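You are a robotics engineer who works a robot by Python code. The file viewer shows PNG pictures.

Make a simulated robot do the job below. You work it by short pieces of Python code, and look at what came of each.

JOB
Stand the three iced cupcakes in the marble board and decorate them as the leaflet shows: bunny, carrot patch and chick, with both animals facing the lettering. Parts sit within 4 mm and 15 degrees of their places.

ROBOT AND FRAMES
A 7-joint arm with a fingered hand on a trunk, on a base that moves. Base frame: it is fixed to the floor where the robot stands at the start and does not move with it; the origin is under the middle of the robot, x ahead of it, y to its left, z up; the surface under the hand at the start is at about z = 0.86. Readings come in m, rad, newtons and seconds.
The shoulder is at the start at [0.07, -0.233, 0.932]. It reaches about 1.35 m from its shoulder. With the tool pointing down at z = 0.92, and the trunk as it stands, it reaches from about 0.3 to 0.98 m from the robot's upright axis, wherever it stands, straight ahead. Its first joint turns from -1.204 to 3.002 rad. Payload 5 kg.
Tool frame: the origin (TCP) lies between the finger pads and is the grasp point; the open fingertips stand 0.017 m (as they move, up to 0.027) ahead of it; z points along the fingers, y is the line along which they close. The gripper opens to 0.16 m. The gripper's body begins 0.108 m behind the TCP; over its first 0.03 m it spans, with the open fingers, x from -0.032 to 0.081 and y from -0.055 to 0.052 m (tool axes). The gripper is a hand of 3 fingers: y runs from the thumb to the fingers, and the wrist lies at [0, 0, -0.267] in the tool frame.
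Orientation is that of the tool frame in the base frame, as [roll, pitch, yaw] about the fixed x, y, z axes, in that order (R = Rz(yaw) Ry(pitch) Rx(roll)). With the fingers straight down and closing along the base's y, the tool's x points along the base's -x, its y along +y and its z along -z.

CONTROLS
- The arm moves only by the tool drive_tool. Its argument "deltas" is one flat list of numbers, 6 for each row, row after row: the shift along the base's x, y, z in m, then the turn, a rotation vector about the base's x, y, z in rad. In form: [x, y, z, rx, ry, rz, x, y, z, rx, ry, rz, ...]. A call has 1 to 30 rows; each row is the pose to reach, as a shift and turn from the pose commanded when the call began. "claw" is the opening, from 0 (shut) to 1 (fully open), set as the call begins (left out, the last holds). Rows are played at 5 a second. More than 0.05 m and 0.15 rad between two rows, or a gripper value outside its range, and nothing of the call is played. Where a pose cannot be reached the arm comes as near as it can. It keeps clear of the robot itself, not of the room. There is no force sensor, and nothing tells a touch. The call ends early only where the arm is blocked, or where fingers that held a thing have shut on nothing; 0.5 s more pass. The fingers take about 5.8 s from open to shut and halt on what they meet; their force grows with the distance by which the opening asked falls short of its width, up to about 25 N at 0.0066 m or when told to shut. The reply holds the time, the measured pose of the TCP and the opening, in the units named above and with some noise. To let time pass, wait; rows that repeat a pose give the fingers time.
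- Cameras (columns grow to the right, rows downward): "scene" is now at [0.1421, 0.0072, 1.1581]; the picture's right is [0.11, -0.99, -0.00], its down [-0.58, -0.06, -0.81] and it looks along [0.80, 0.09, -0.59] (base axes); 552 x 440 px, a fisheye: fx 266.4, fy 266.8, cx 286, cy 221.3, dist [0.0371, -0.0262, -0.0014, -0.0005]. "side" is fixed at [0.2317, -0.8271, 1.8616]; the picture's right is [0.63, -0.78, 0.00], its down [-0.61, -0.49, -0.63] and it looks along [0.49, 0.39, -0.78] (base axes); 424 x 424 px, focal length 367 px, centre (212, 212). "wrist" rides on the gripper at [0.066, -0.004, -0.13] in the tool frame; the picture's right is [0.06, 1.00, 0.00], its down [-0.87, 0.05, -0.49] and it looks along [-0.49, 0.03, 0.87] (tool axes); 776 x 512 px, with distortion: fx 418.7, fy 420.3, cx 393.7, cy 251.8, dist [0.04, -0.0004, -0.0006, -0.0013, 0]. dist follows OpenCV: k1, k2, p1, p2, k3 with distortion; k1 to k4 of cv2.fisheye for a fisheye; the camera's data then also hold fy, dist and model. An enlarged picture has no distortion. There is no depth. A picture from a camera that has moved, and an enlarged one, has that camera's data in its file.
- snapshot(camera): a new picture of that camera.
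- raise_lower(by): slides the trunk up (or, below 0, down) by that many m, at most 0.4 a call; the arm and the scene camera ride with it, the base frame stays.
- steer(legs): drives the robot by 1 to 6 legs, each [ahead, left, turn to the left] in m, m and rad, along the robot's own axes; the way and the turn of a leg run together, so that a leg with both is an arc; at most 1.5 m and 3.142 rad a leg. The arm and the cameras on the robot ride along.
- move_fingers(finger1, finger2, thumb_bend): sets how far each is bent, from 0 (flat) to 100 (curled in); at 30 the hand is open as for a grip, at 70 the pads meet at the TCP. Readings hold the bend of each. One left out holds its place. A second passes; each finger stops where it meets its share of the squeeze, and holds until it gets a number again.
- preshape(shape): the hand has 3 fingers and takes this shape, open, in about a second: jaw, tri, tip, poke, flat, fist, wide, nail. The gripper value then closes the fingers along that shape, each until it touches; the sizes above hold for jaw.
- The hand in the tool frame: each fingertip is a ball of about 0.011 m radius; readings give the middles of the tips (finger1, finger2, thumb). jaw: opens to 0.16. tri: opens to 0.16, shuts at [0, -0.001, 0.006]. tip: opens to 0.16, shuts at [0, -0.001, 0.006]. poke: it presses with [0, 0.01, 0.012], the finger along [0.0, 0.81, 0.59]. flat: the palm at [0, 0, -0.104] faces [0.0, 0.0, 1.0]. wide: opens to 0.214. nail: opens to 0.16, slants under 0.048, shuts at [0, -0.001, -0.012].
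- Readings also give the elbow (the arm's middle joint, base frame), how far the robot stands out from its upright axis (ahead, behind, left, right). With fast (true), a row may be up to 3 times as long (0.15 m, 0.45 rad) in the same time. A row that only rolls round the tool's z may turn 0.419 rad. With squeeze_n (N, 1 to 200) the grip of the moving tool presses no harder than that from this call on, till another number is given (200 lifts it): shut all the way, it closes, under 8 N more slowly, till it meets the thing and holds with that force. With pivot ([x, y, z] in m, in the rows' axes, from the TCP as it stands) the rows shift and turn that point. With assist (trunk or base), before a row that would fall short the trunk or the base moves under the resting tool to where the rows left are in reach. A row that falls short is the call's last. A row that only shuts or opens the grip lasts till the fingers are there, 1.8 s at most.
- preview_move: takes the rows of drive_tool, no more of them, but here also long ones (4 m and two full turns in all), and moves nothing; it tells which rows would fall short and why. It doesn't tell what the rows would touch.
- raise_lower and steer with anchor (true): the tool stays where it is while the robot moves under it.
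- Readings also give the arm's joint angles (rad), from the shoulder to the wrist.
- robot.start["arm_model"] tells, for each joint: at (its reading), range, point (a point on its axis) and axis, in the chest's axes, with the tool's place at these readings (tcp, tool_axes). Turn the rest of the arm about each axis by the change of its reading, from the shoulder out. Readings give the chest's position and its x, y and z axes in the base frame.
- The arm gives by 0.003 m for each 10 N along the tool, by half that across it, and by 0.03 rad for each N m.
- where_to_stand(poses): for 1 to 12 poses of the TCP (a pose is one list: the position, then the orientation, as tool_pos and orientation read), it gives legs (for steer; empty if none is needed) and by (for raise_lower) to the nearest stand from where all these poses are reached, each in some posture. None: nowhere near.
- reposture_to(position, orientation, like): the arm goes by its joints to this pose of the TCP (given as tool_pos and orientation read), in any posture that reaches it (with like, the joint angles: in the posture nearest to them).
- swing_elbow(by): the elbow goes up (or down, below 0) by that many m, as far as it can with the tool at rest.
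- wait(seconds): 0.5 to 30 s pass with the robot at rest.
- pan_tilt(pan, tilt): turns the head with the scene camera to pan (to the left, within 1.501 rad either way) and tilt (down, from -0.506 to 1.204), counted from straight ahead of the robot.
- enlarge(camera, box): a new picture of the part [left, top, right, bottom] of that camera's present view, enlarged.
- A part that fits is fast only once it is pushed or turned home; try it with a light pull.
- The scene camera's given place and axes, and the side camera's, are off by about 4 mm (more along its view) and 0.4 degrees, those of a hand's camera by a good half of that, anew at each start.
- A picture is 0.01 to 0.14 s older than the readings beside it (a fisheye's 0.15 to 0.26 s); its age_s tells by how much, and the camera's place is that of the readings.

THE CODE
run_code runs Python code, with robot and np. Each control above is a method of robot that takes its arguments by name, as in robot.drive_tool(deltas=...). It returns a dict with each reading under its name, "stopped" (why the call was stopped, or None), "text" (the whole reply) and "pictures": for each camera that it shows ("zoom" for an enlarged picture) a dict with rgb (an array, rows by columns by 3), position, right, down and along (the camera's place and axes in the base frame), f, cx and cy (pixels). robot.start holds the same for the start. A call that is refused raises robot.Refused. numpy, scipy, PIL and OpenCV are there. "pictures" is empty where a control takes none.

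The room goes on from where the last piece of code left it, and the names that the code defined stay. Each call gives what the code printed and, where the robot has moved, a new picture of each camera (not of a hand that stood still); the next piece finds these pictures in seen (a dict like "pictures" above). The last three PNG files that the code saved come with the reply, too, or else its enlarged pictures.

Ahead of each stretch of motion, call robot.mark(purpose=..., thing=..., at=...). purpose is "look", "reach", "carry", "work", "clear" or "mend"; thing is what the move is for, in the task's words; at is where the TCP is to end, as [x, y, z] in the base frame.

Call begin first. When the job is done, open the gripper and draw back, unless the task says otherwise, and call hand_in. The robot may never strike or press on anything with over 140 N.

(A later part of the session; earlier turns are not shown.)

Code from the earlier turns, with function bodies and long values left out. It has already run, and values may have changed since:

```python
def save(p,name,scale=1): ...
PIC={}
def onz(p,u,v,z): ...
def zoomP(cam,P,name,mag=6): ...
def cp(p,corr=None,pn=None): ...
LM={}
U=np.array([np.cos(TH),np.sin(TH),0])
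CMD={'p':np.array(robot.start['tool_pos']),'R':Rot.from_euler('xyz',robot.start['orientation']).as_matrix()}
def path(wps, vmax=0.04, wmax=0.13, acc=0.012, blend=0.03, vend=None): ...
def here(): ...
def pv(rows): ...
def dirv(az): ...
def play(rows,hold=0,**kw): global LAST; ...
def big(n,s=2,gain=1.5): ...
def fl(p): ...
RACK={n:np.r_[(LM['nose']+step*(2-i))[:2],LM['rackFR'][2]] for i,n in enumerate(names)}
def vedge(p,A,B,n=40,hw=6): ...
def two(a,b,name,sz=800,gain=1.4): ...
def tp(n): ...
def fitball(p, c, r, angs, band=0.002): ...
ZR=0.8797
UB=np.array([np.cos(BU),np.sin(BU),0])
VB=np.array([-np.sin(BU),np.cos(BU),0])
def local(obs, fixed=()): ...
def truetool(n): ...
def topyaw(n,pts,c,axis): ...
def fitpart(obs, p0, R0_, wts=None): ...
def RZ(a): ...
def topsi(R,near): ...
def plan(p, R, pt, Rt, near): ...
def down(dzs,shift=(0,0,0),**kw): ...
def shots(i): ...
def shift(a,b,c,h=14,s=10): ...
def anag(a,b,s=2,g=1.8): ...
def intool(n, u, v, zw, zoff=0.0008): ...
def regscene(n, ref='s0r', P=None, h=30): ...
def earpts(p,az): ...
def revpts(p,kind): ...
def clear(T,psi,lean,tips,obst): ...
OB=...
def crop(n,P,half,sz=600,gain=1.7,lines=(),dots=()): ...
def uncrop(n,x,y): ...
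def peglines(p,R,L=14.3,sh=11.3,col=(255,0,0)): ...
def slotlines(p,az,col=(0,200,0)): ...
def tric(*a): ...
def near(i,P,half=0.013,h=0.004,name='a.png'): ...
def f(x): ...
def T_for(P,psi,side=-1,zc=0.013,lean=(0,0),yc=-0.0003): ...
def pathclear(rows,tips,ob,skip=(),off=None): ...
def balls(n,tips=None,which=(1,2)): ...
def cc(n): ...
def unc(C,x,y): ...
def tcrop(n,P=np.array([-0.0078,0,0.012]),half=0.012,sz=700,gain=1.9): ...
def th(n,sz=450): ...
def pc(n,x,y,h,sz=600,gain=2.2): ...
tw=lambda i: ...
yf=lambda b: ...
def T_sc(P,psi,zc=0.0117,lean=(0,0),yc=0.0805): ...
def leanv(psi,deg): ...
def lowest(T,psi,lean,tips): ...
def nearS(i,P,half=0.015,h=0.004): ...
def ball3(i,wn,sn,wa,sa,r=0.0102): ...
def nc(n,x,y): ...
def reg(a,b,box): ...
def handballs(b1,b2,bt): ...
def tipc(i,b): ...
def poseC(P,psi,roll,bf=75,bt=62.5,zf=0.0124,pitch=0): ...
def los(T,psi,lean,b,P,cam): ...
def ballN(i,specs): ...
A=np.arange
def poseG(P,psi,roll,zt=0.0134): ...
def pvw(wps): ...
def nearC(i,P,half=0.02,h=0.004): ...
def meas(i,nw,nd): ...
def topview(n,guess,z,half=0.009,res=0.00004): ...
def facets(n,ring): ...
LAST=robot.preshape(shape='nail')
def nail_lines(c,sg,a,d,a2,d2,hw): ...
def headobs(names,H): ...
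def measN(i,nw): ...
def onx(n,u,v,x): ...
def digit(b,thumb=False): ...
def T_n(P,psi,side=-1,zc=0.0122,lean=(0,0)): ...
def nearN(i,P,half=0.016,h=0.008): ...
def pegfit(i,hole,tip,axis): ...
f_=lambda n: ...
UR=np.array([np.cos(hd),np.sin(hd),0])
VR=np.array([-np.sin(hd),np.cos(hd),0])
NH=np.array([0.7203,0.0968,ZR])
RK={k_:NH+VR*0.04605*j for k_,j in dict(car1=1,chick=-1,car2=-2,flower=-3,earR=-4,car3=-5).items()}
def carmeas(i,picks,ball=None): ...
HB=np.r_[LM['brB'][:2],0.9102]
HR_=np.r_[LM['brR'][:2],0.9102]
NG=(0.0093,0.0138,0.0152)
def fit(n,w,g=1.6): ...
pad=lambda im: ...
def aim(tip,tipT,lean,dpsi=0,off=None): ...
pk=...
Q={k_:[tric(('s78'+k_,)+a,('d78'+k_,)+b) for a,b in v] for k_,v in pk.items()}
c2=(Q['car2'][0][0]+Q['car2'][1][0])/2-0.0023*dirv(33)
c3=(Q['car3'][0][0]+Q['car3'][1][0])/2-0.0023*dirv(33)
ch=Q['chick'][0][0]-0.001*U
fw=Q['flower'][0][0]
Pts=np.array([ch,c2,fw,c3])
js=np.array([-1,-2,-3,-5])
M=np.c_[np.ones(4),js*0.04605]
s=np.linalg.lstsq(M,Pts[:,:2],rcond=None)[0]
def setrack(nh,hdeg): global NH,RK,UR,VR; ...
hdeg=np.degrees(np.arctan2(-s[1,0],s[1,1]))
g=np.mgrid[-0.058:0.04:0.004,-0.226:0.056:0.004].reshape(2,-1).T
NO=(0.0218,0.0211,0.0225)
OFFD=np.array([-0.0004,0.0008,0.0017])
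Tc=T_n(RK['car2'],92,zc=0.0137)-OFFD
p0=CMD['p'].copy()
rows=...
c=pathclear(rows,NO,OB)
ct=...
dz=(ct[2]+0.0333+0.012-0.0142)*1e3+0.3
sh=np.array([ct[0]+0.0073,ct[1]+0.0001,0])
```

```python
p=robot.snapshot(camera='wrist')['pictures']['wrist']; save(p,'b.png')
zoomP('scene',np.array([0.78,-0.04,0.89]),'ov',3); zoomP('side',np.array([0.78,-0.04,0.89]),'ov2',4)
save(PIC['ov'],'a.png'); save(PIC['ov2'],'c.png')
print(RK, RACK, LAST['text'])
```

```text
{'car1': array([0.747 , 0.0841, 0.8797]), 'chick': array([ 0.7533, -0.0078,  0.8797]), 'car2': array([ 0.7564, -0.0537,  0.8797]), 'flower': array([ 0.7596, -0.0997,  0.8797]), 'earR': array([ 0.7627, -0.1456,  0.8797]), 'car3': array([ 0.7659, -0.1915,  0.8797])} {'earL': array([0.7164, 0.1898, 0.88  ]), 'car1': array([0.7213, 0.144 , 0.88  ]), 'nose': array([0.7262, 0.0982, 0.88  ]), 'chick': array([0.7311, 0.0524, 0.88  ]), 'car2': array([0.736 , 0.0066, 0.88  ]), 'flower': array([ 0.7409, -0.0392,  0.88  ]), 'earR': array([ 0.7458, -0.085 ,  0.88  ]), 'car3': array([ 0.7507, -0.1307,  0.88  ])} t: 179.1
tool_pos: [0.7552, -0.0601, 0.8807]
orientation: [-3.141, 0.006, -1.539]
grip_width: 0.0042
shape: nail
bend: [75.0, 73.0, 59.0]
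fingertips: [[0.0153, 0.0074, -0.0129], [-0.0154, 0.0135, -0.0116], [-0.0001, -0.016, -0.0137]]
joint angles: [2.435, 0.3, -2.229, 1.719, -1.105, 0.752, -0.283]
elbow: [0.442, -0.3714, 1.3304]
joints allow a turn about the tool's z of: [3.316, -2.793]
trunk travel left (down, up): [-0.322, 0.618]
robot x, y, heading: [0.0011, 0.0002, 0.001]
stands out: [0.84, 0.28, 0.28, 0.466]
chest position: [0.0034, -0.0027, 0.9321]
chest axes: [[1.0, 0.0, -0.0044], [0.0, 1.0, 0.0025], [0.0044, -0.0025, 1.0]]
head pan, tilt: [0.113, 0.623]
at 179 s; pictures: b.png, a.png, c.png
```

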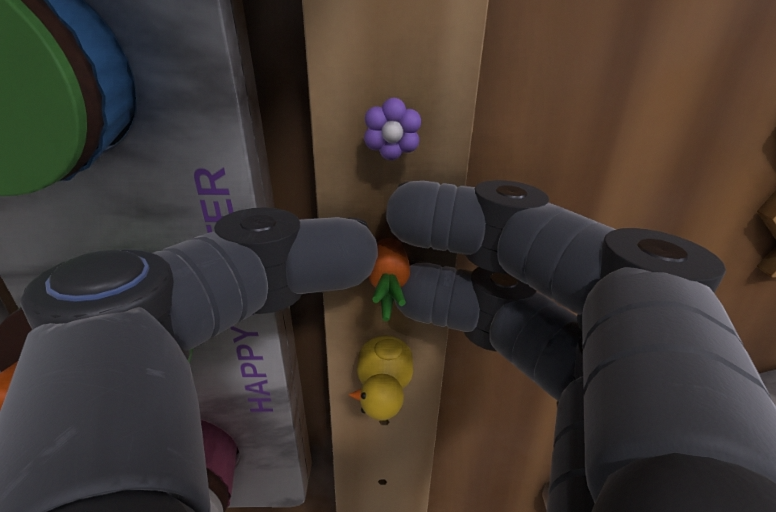

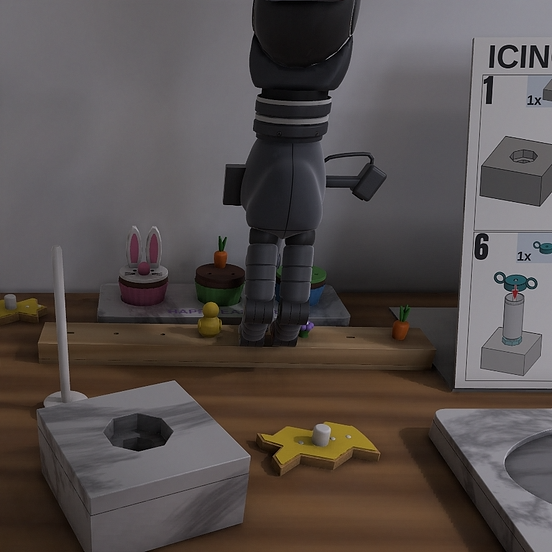

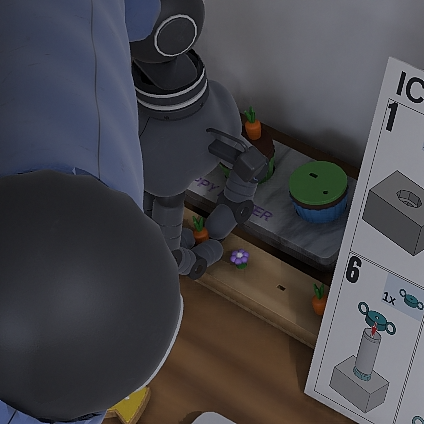

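```python
print('cookie',onz(cp('ov'),42,320,0.86),onz(cp('ov'),20,322,0.86))
tg=CMD['p']+[-0.020,0.059,0]
robot.mark(purpose='mend',thing='decoration rack',at=fl(tg))
rows=path([(tg,92,(0,0))],vmax=0.008,acc=0.003)
pv(rows)
play(rows)
zoomP('scene',np.array([0.76,0.0,0.89]),'ov',3); zoomP('side',np.array([0.76,-0.02,0.89]),'ov2',4)
save(PIC['ov'],'b.png'); save(PIC['ov2'],'c.png')
nearN(81,RACK['car2'])
```

```text
cookie [0.8155 0.1754 0.86  ] [0.8076 0.1984 0.86  ]
11 rows: every row is in reach
t 181.8 stopped None pos [0.7359, -0.0012, 0.8815] err mm [-1.3  1.4  1.6] rot deg [ 0.34 -0.02 -0.18] w 0.0036
  tips [[0.0153, 0.0074, -0.0129], [-0.0148, 0.0118, -0.0113], [0.0, -0.0154, -0.0126]] bend [75.0, 73.0, 60.0] q [2.424, 0.243, -2.169, 1.724, -1.093, 0.756, -0.187] elbow [0.4485, -0.3365, 1.3367] chest [0.0033, -0.0026, 0.9321]
  !! joints allow a turn about the tool's z of [3.316, -2.967]
at 182 s; pictures: scene, wrist, side, b.png, c.png, a.png
```

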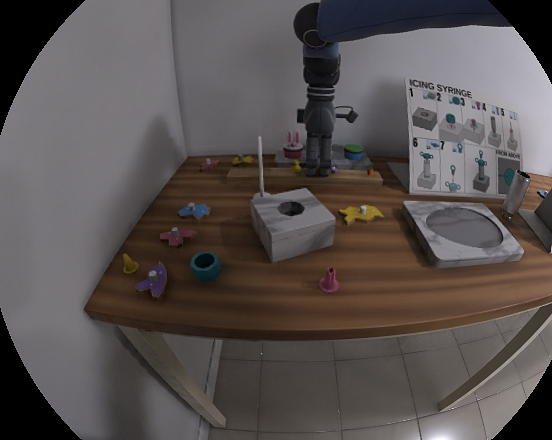

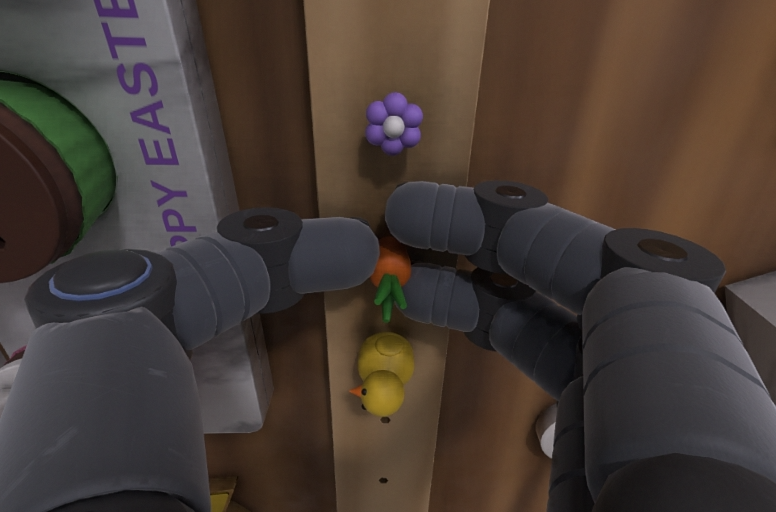

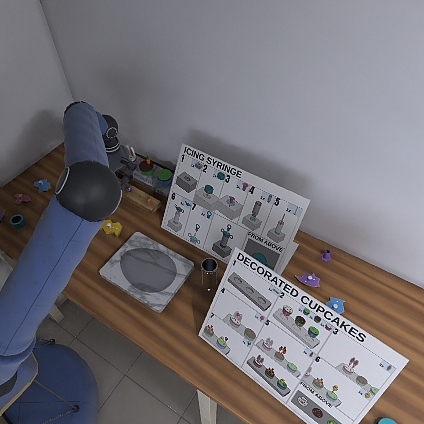

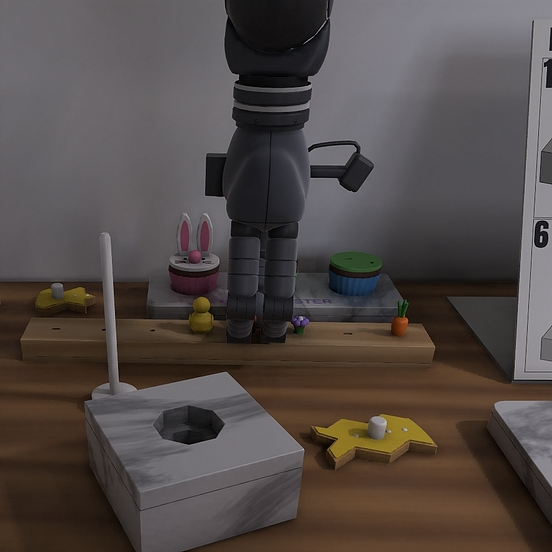

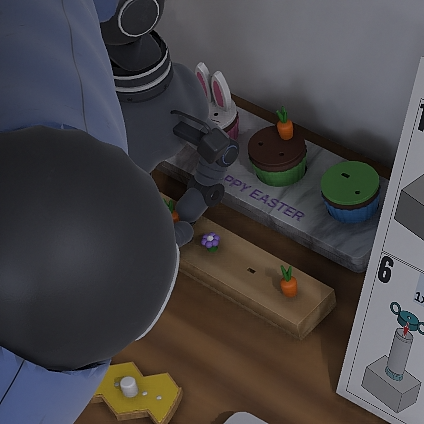

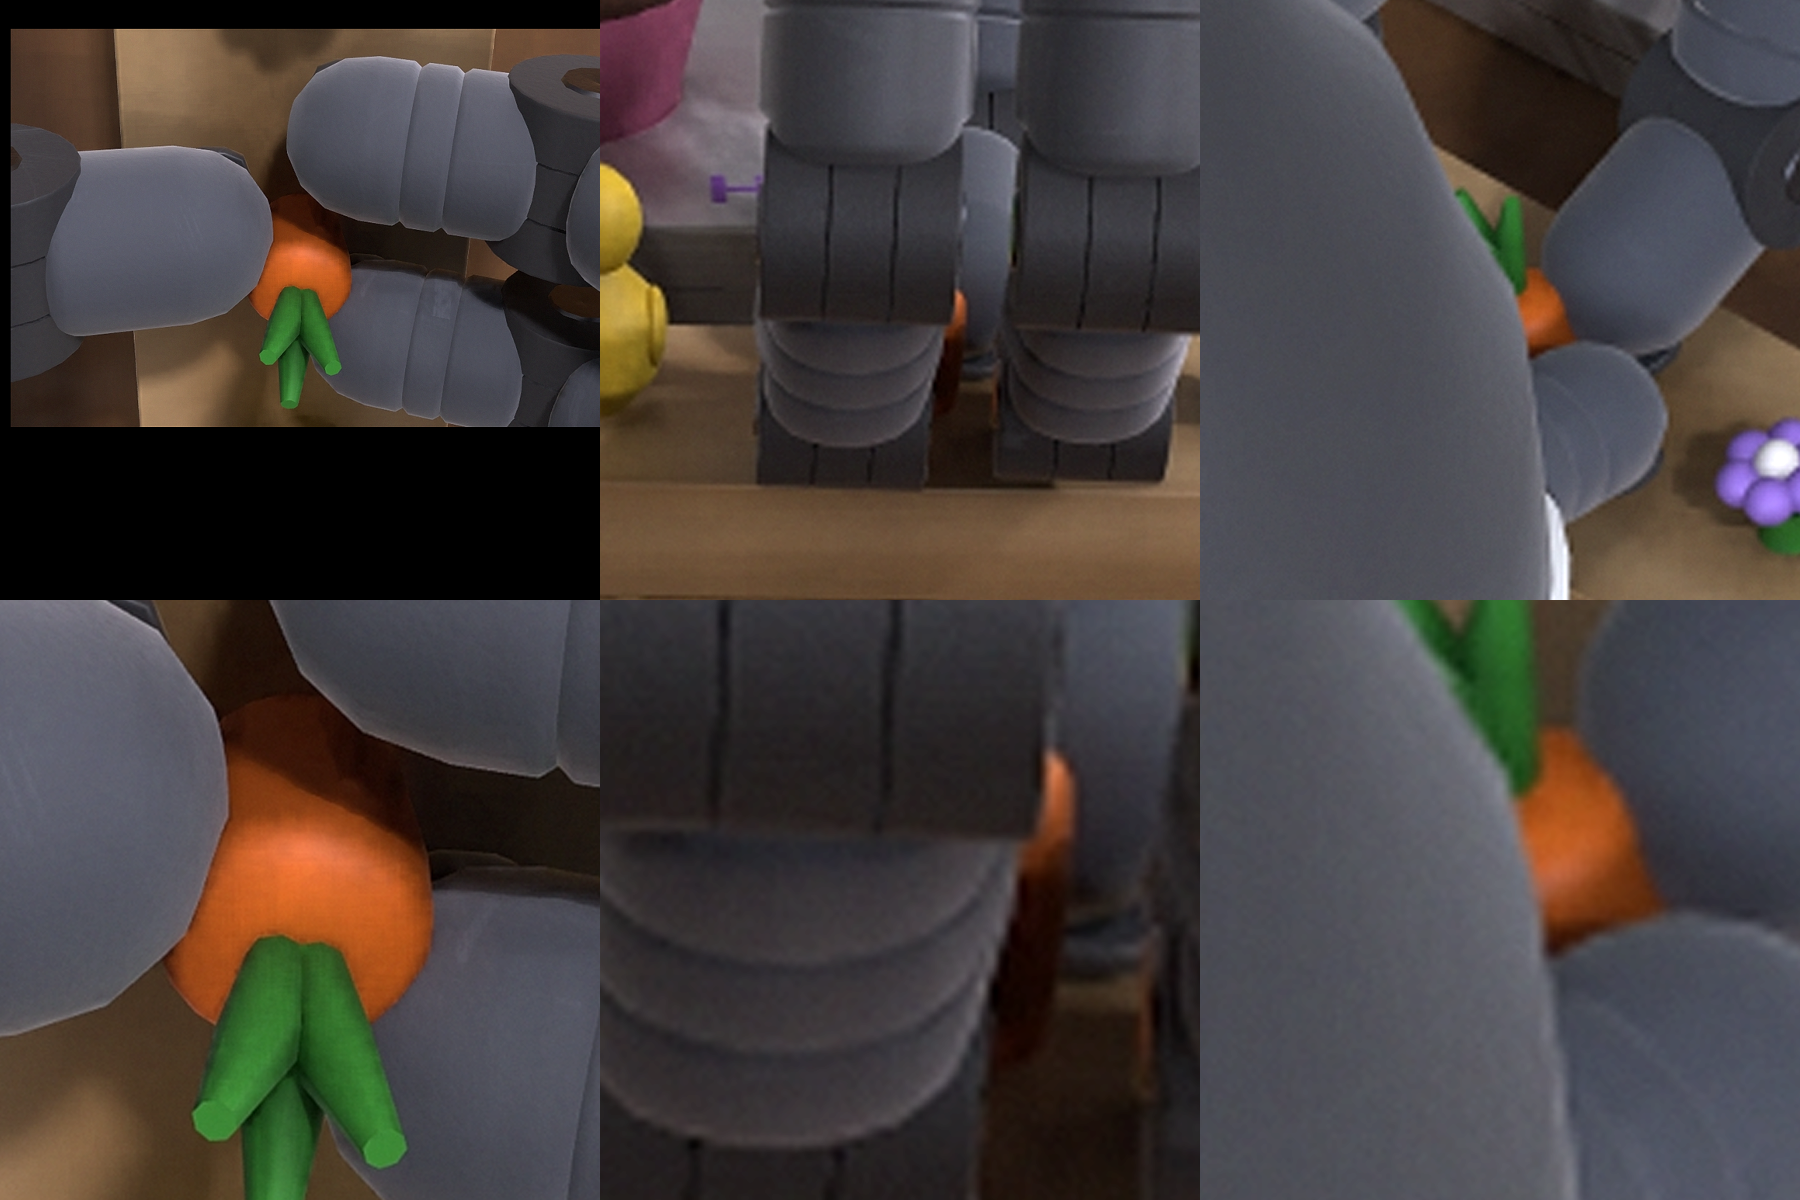

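```python
robot.mark(purpose='carry',thing='second carrot',at=fl(T_n(HR_,37,zc=0.0137)))
down((0.5,2,4.5,7,9),shift=(0.0002,-0.0007,0))
zoomP('scene',np.array([0.76,0.0,0.89]),'ovb',3)
save(np.hstack([PIC['ov']['rgb'],PIC['ovb']['rgb']])[250:400],'b.png',1.7)
nearN(82,RACK['car2'])
```

```text
t 183.0 stopped None pos [0.7361, -0.0027, 0.8792] err mm [-1.3  0.6  8.3] rot deg [ 0.52 -0.19 -0.18] w 0.0055
  tips [[0.0153, 0.0074, -0.0129], [-0.0152, 0.0118, -0.0138], [0.0, -0.0152, -0.014]] bend [75.0, 74.0, 59.0] q [2.417, 0.248, -2.166, 1.728, -1.089, 0.747, -0.185] elbow [0.4512, -0.3391, 1.3312] chest [0.0037, -0.0015, 0.932]
  !! joints allow a turn about the tool's z of [3.316, -2.967]
at 183 s; pictures: scene, wrist, side, b.png, a.png
```

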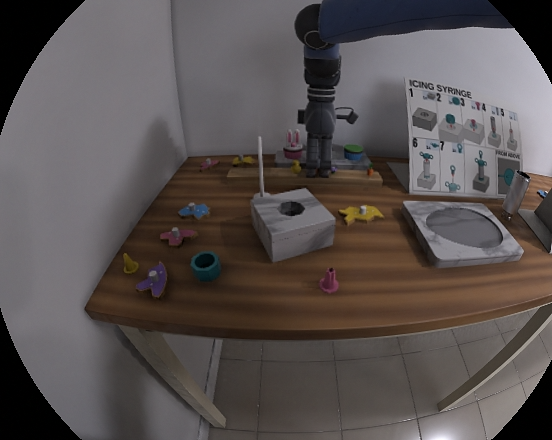

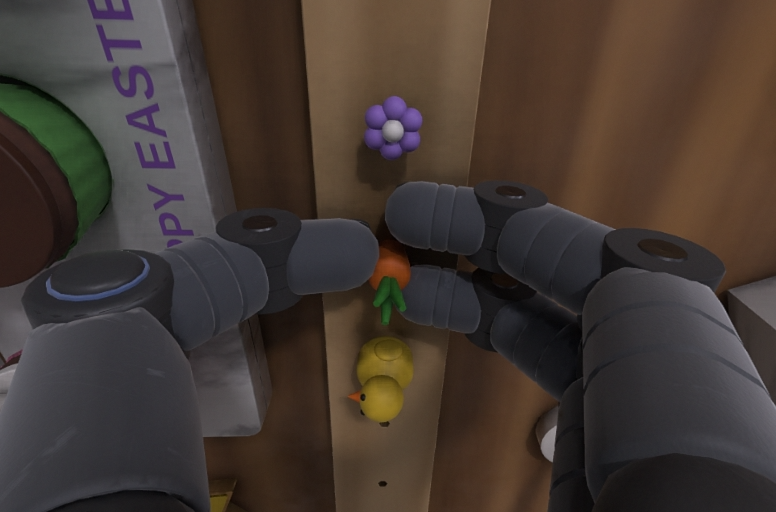

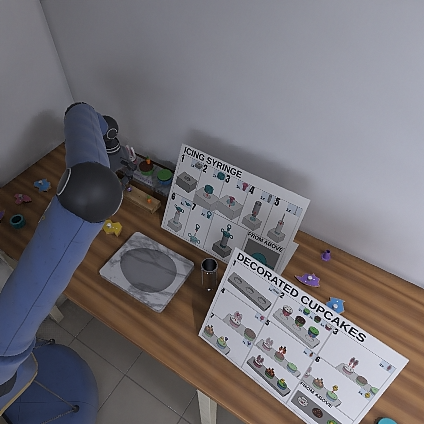

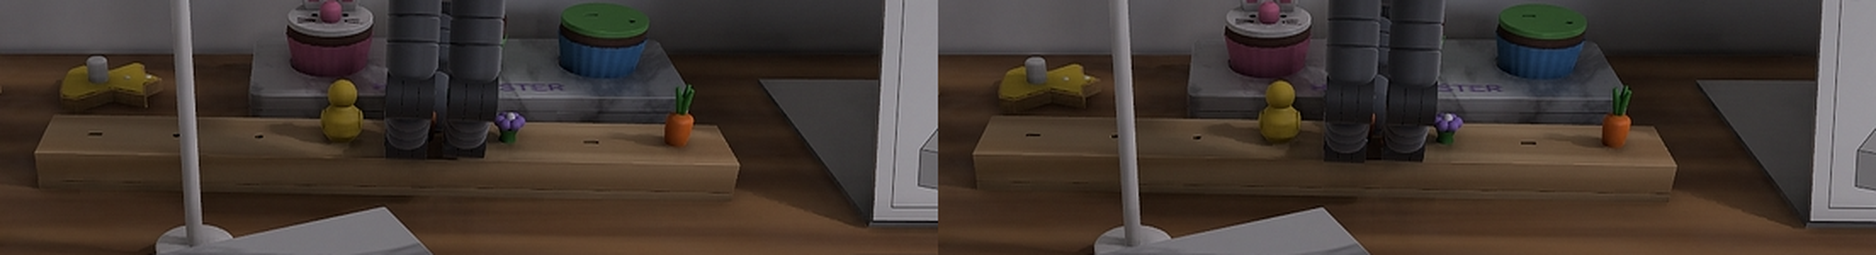

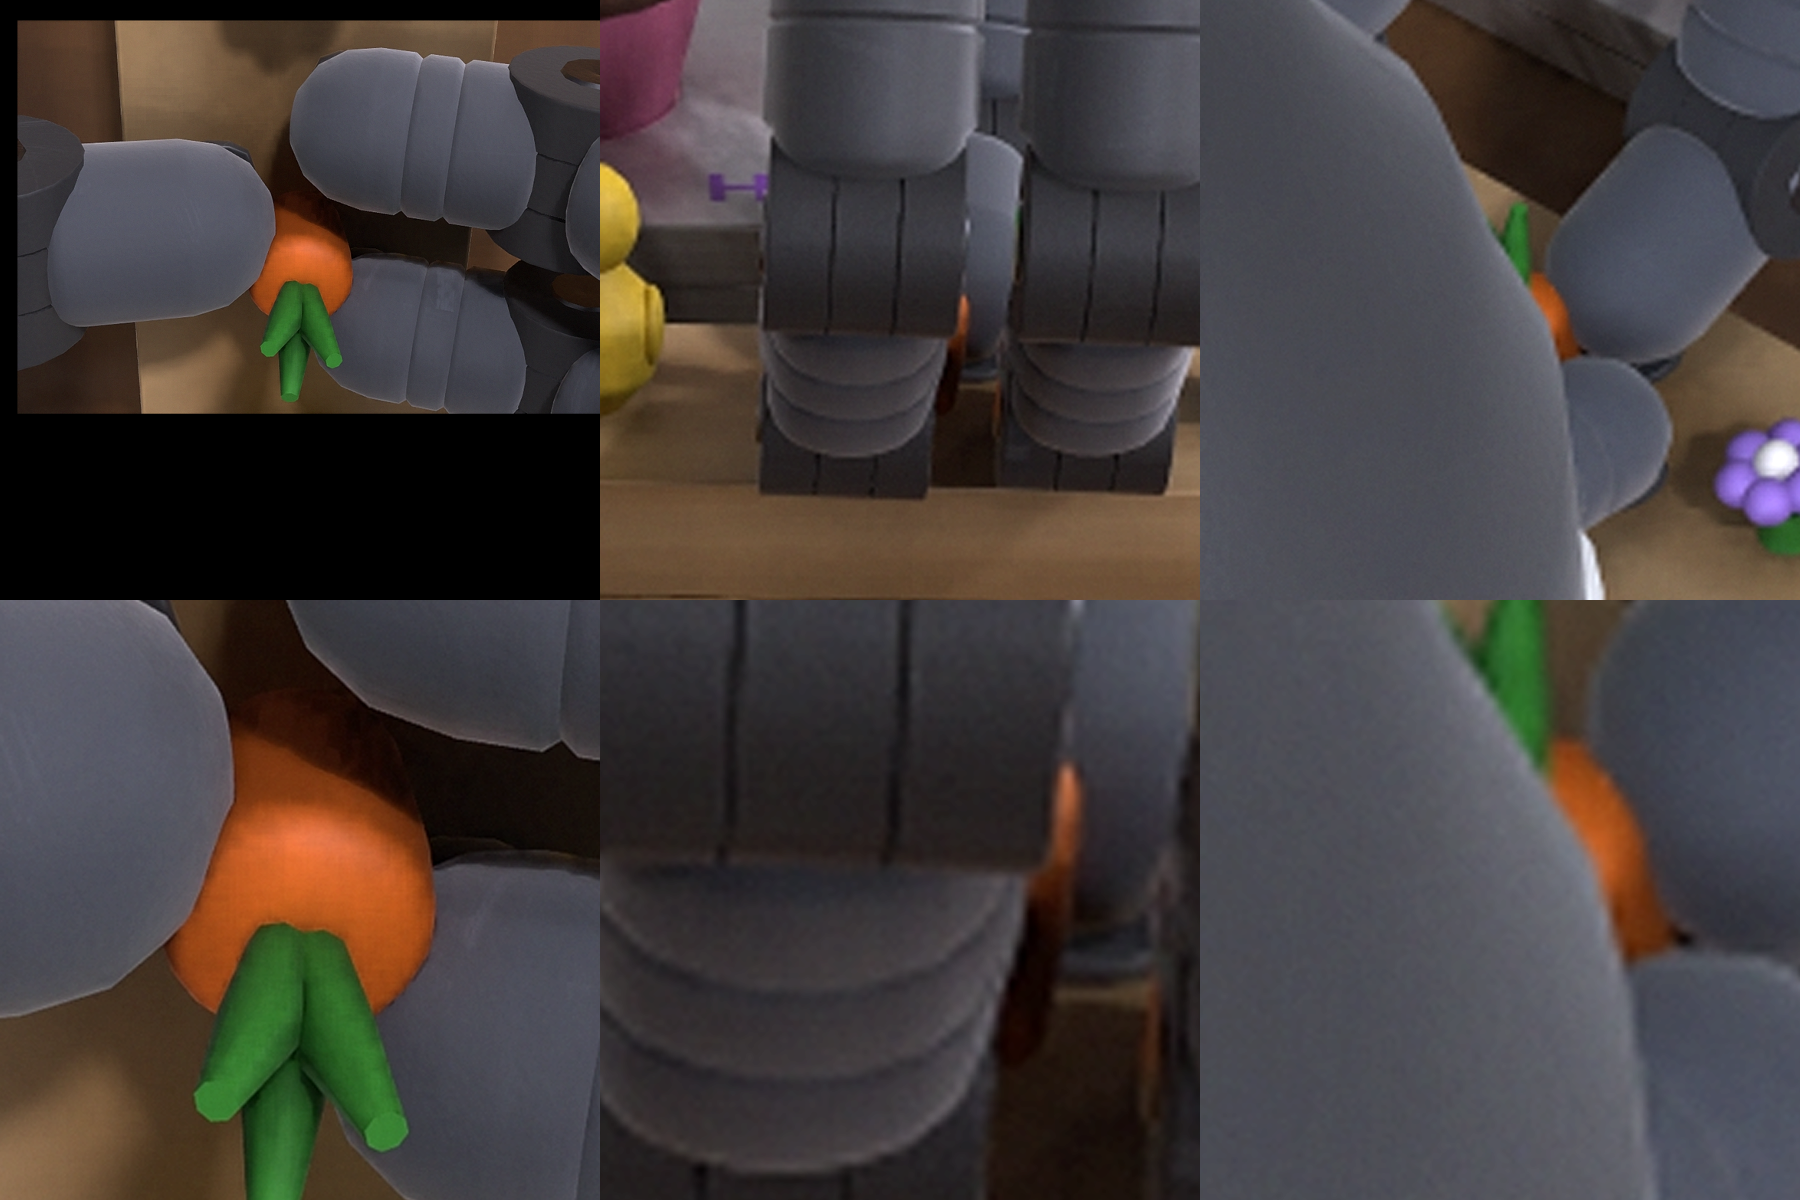

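```python
robot.mark(purpose='mend',thing='second carrot',at=fl(CMD['p']+[0,0,0.018]))
def up(mm,**kw): return down([-x for x in mm],**kw)
up((3,6.5,9.5,12,14.5,16.5,18))
zoomP('scene',np.array([0.76,0.0,0.89]),'ovb',3)
save(np.hstack([PIC['ov']['rgb'],PIC['ovb']['rgb']])[250:400],'b.png',1.7)
nearN(83,RACK['car2'])
```

```text
t 184.7 stopped None pos [0.7364, -0.0027, 0.8903] err mm [-1.   0.6  1.4] rot deg [ 0.4  -0.02 -0.12] w 0.0024
  tips [[0.0153, 0.0074, -0.0129], [-0.015, 0.0132, -0.0108], [-0.0003, -0.0163, -0.0131]] bend [75.0, 73.0, 60.0] q [2.431, 0.243, -2.164, 1.717, -1.105, 0.766, -0.197] elbow [0.4446, -0.3377, 1.3364] chest [0.0038, -0.0024, 0.9317]
  !! joints allow a turn about the tool's z of [3.316, -2.967]
at 185 s; pictures: scene, wrist, side, b.png, a.png
```

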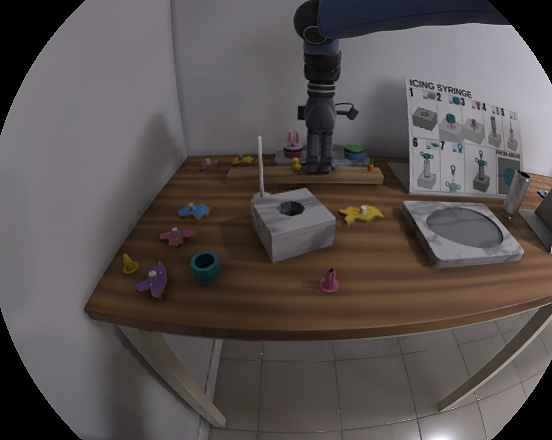

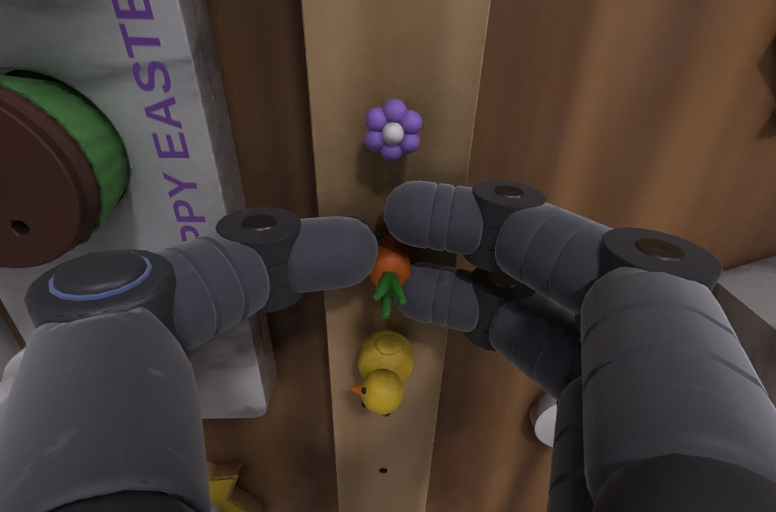

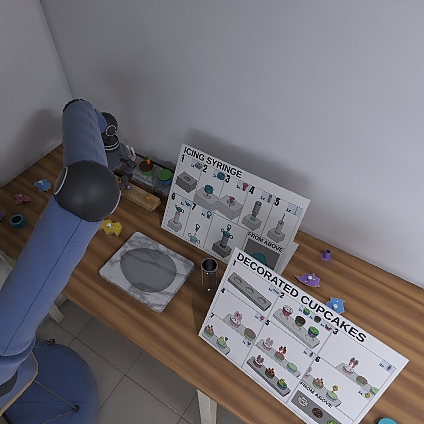

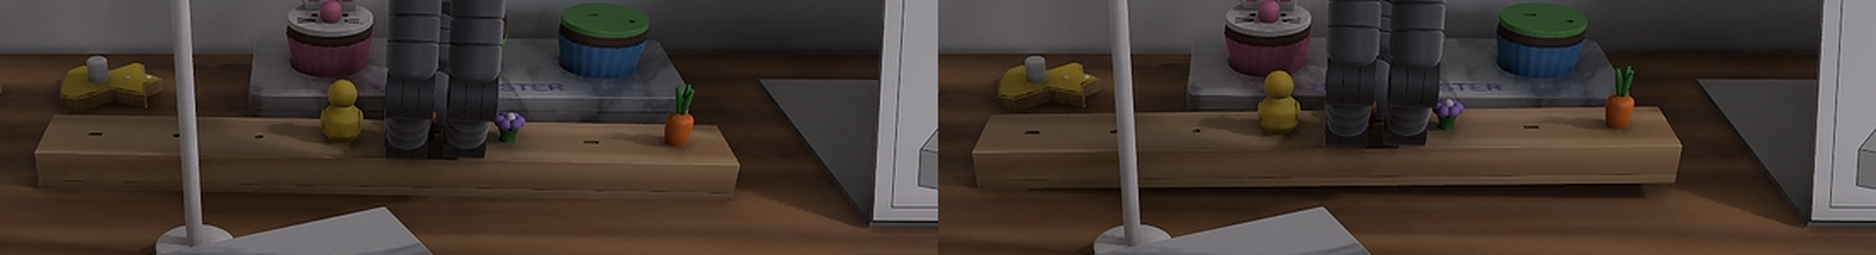

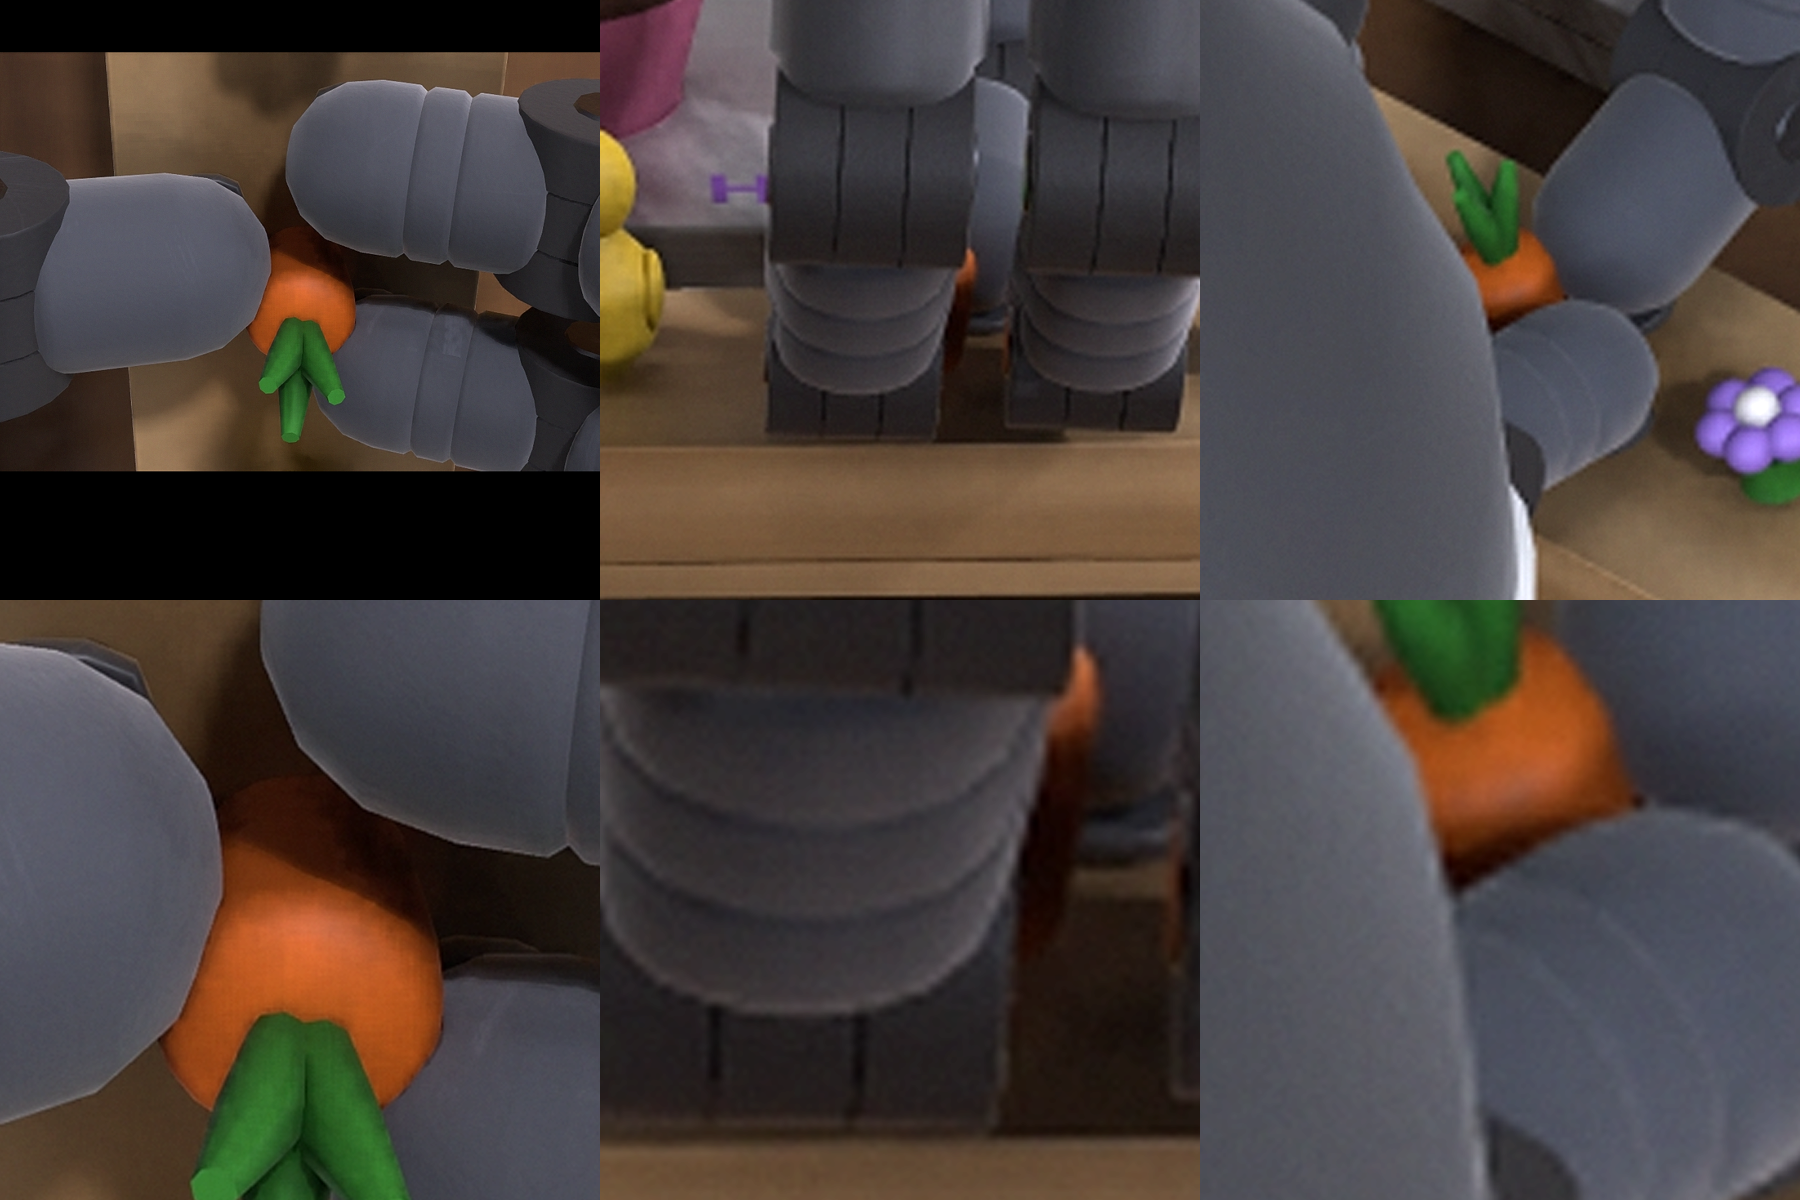

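```python
robot.mark(purpose='mend',thing='second carrot',at=fl(CMD['p']))
down((2.5,5.5,7.5,8.3))
up((0,0,0.7,2,4,6,7.3),claw=0,squeeze_n=2)
zoomP('scene',np.array([0.76,0.0,0.89]),'ovb',3)
save(np.hstack([PIC['ov']['rgb'],PIC['ovb']['rgb']])[250:400],'b.png',1.7)
nearN(84,RACK['car2'])
```

```text
t 185.9 stopped None pos [0.738, -0.0019, 0.8819] err mm [0.6 1.4 1.3] rot deg [ 0.4  -0.02 -0.12] w 0.0027
  tips [[0.0153, 0.0074, -0.0129], [-0.0154, 0.0117, -0.0113], [-0.0003, -0.0163, -0.0131]] bend [75.0, 73.0, 60.0] q [2.421, 0.244, -2.162, 1.724, -1.101, 0.752, -0.192] elbow [0.4502, -0.3388, 1.3318] chest [0.0038, -0.0024, 0.9317]
  !! joints allow a turn about the tool's z of [3.316, -2.967]
t 187.4 stopped None pos [0.7363, -0.0021, 0.889] err mm [-1.1  1.2  1.1] rot deg [ 0.4   0.1  -0.12] w 0.0037
  tips [[0.0154, 0.0096, -0.0132], [-0.0148, 0.0137, -0.011], [-0.0003, -0.0163, -0.0131]] bend [75.0, 73.0, 59.0] q [2.428, 0.244, -2.162, 1.719, -1.108, 0.763, -0.199] elbow [0.4456, -0.338, 1.3358] chest [0.0038, -0.0024, 0.9316]
  !! joints allow a turn about the tool's z of [3.316, -2.967]
at 188 s; pictures: scene, wrist, side, b.png, a.png
```

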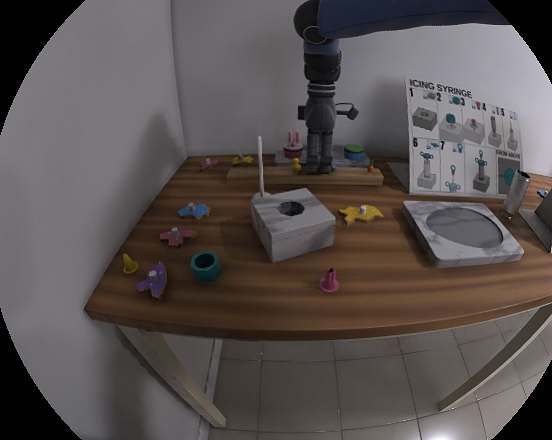

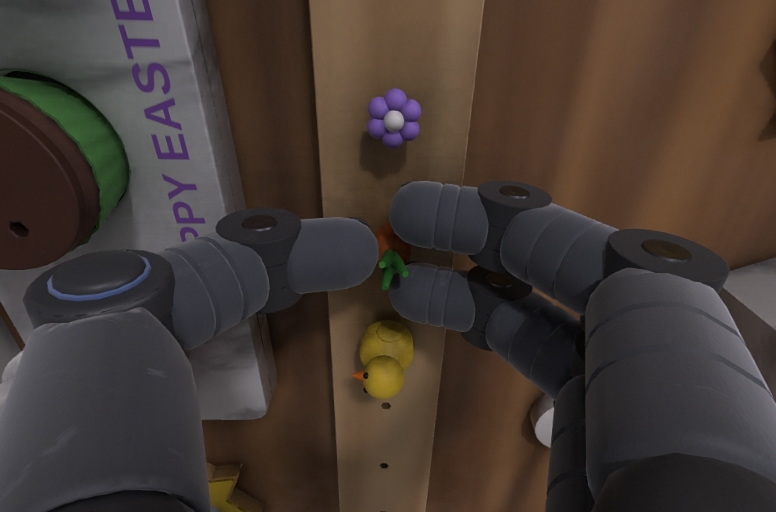

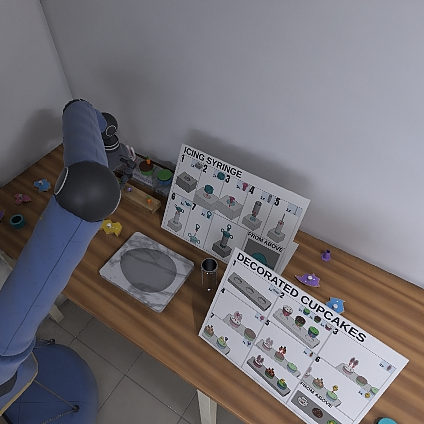

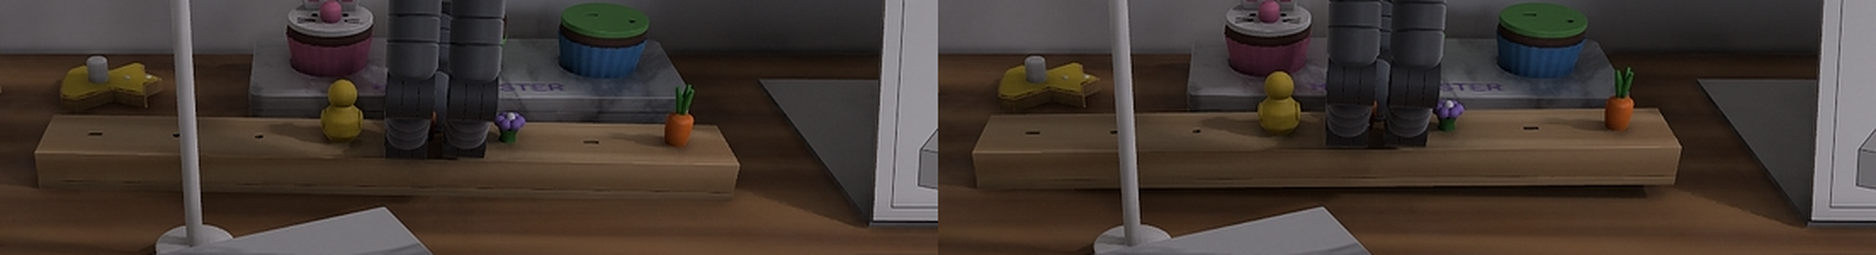

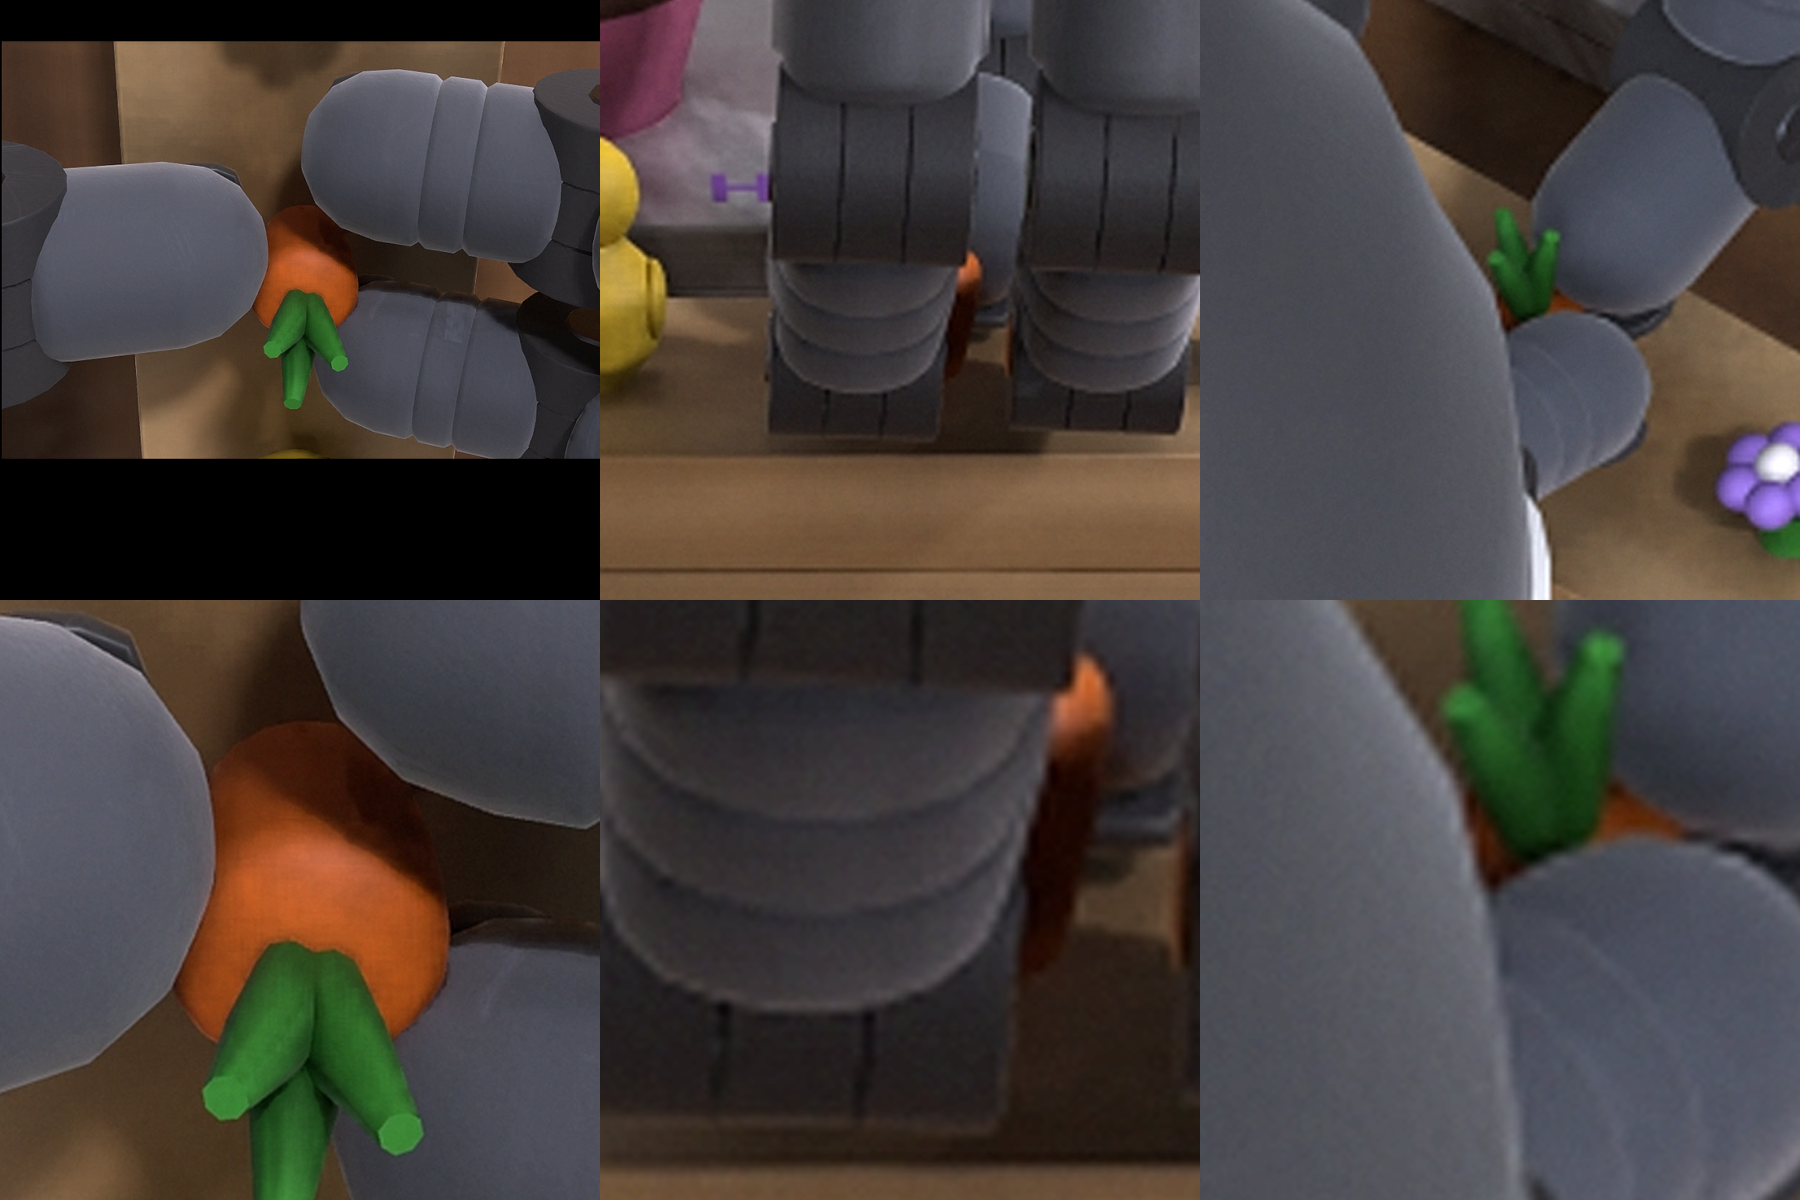

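```python
nearN(85,RACK['car2'],0.016,0.02)
print(PIC['w85']['read']['text'][:700])
zoomP('scene',np.array([0.76,0.0,0.89]),'ovb',3)
save(np.hstack([PIC['ov']['rgb'],PIC['ovb']['rgb']])[250:400],'b.png',1.7)
print([k for k in PIC if k[1:].isdigit() and 70<int(k[1:])<81])
```

```text
3.22 times; it has an f, cx and cy of its own
['w71', 's71', 'd71', 'w73', 's73', 'd73', 'w74', 's74', 'd74', 'w75', 's75', 'd75', 'w76', 's76', 'd76', 'w77', 's77', 'd77', 's78', 'd78', 'w79', 's79', 'd79', 'w80', 's80', 'd80']
at 188 s; pictures: a.png, b.png
```

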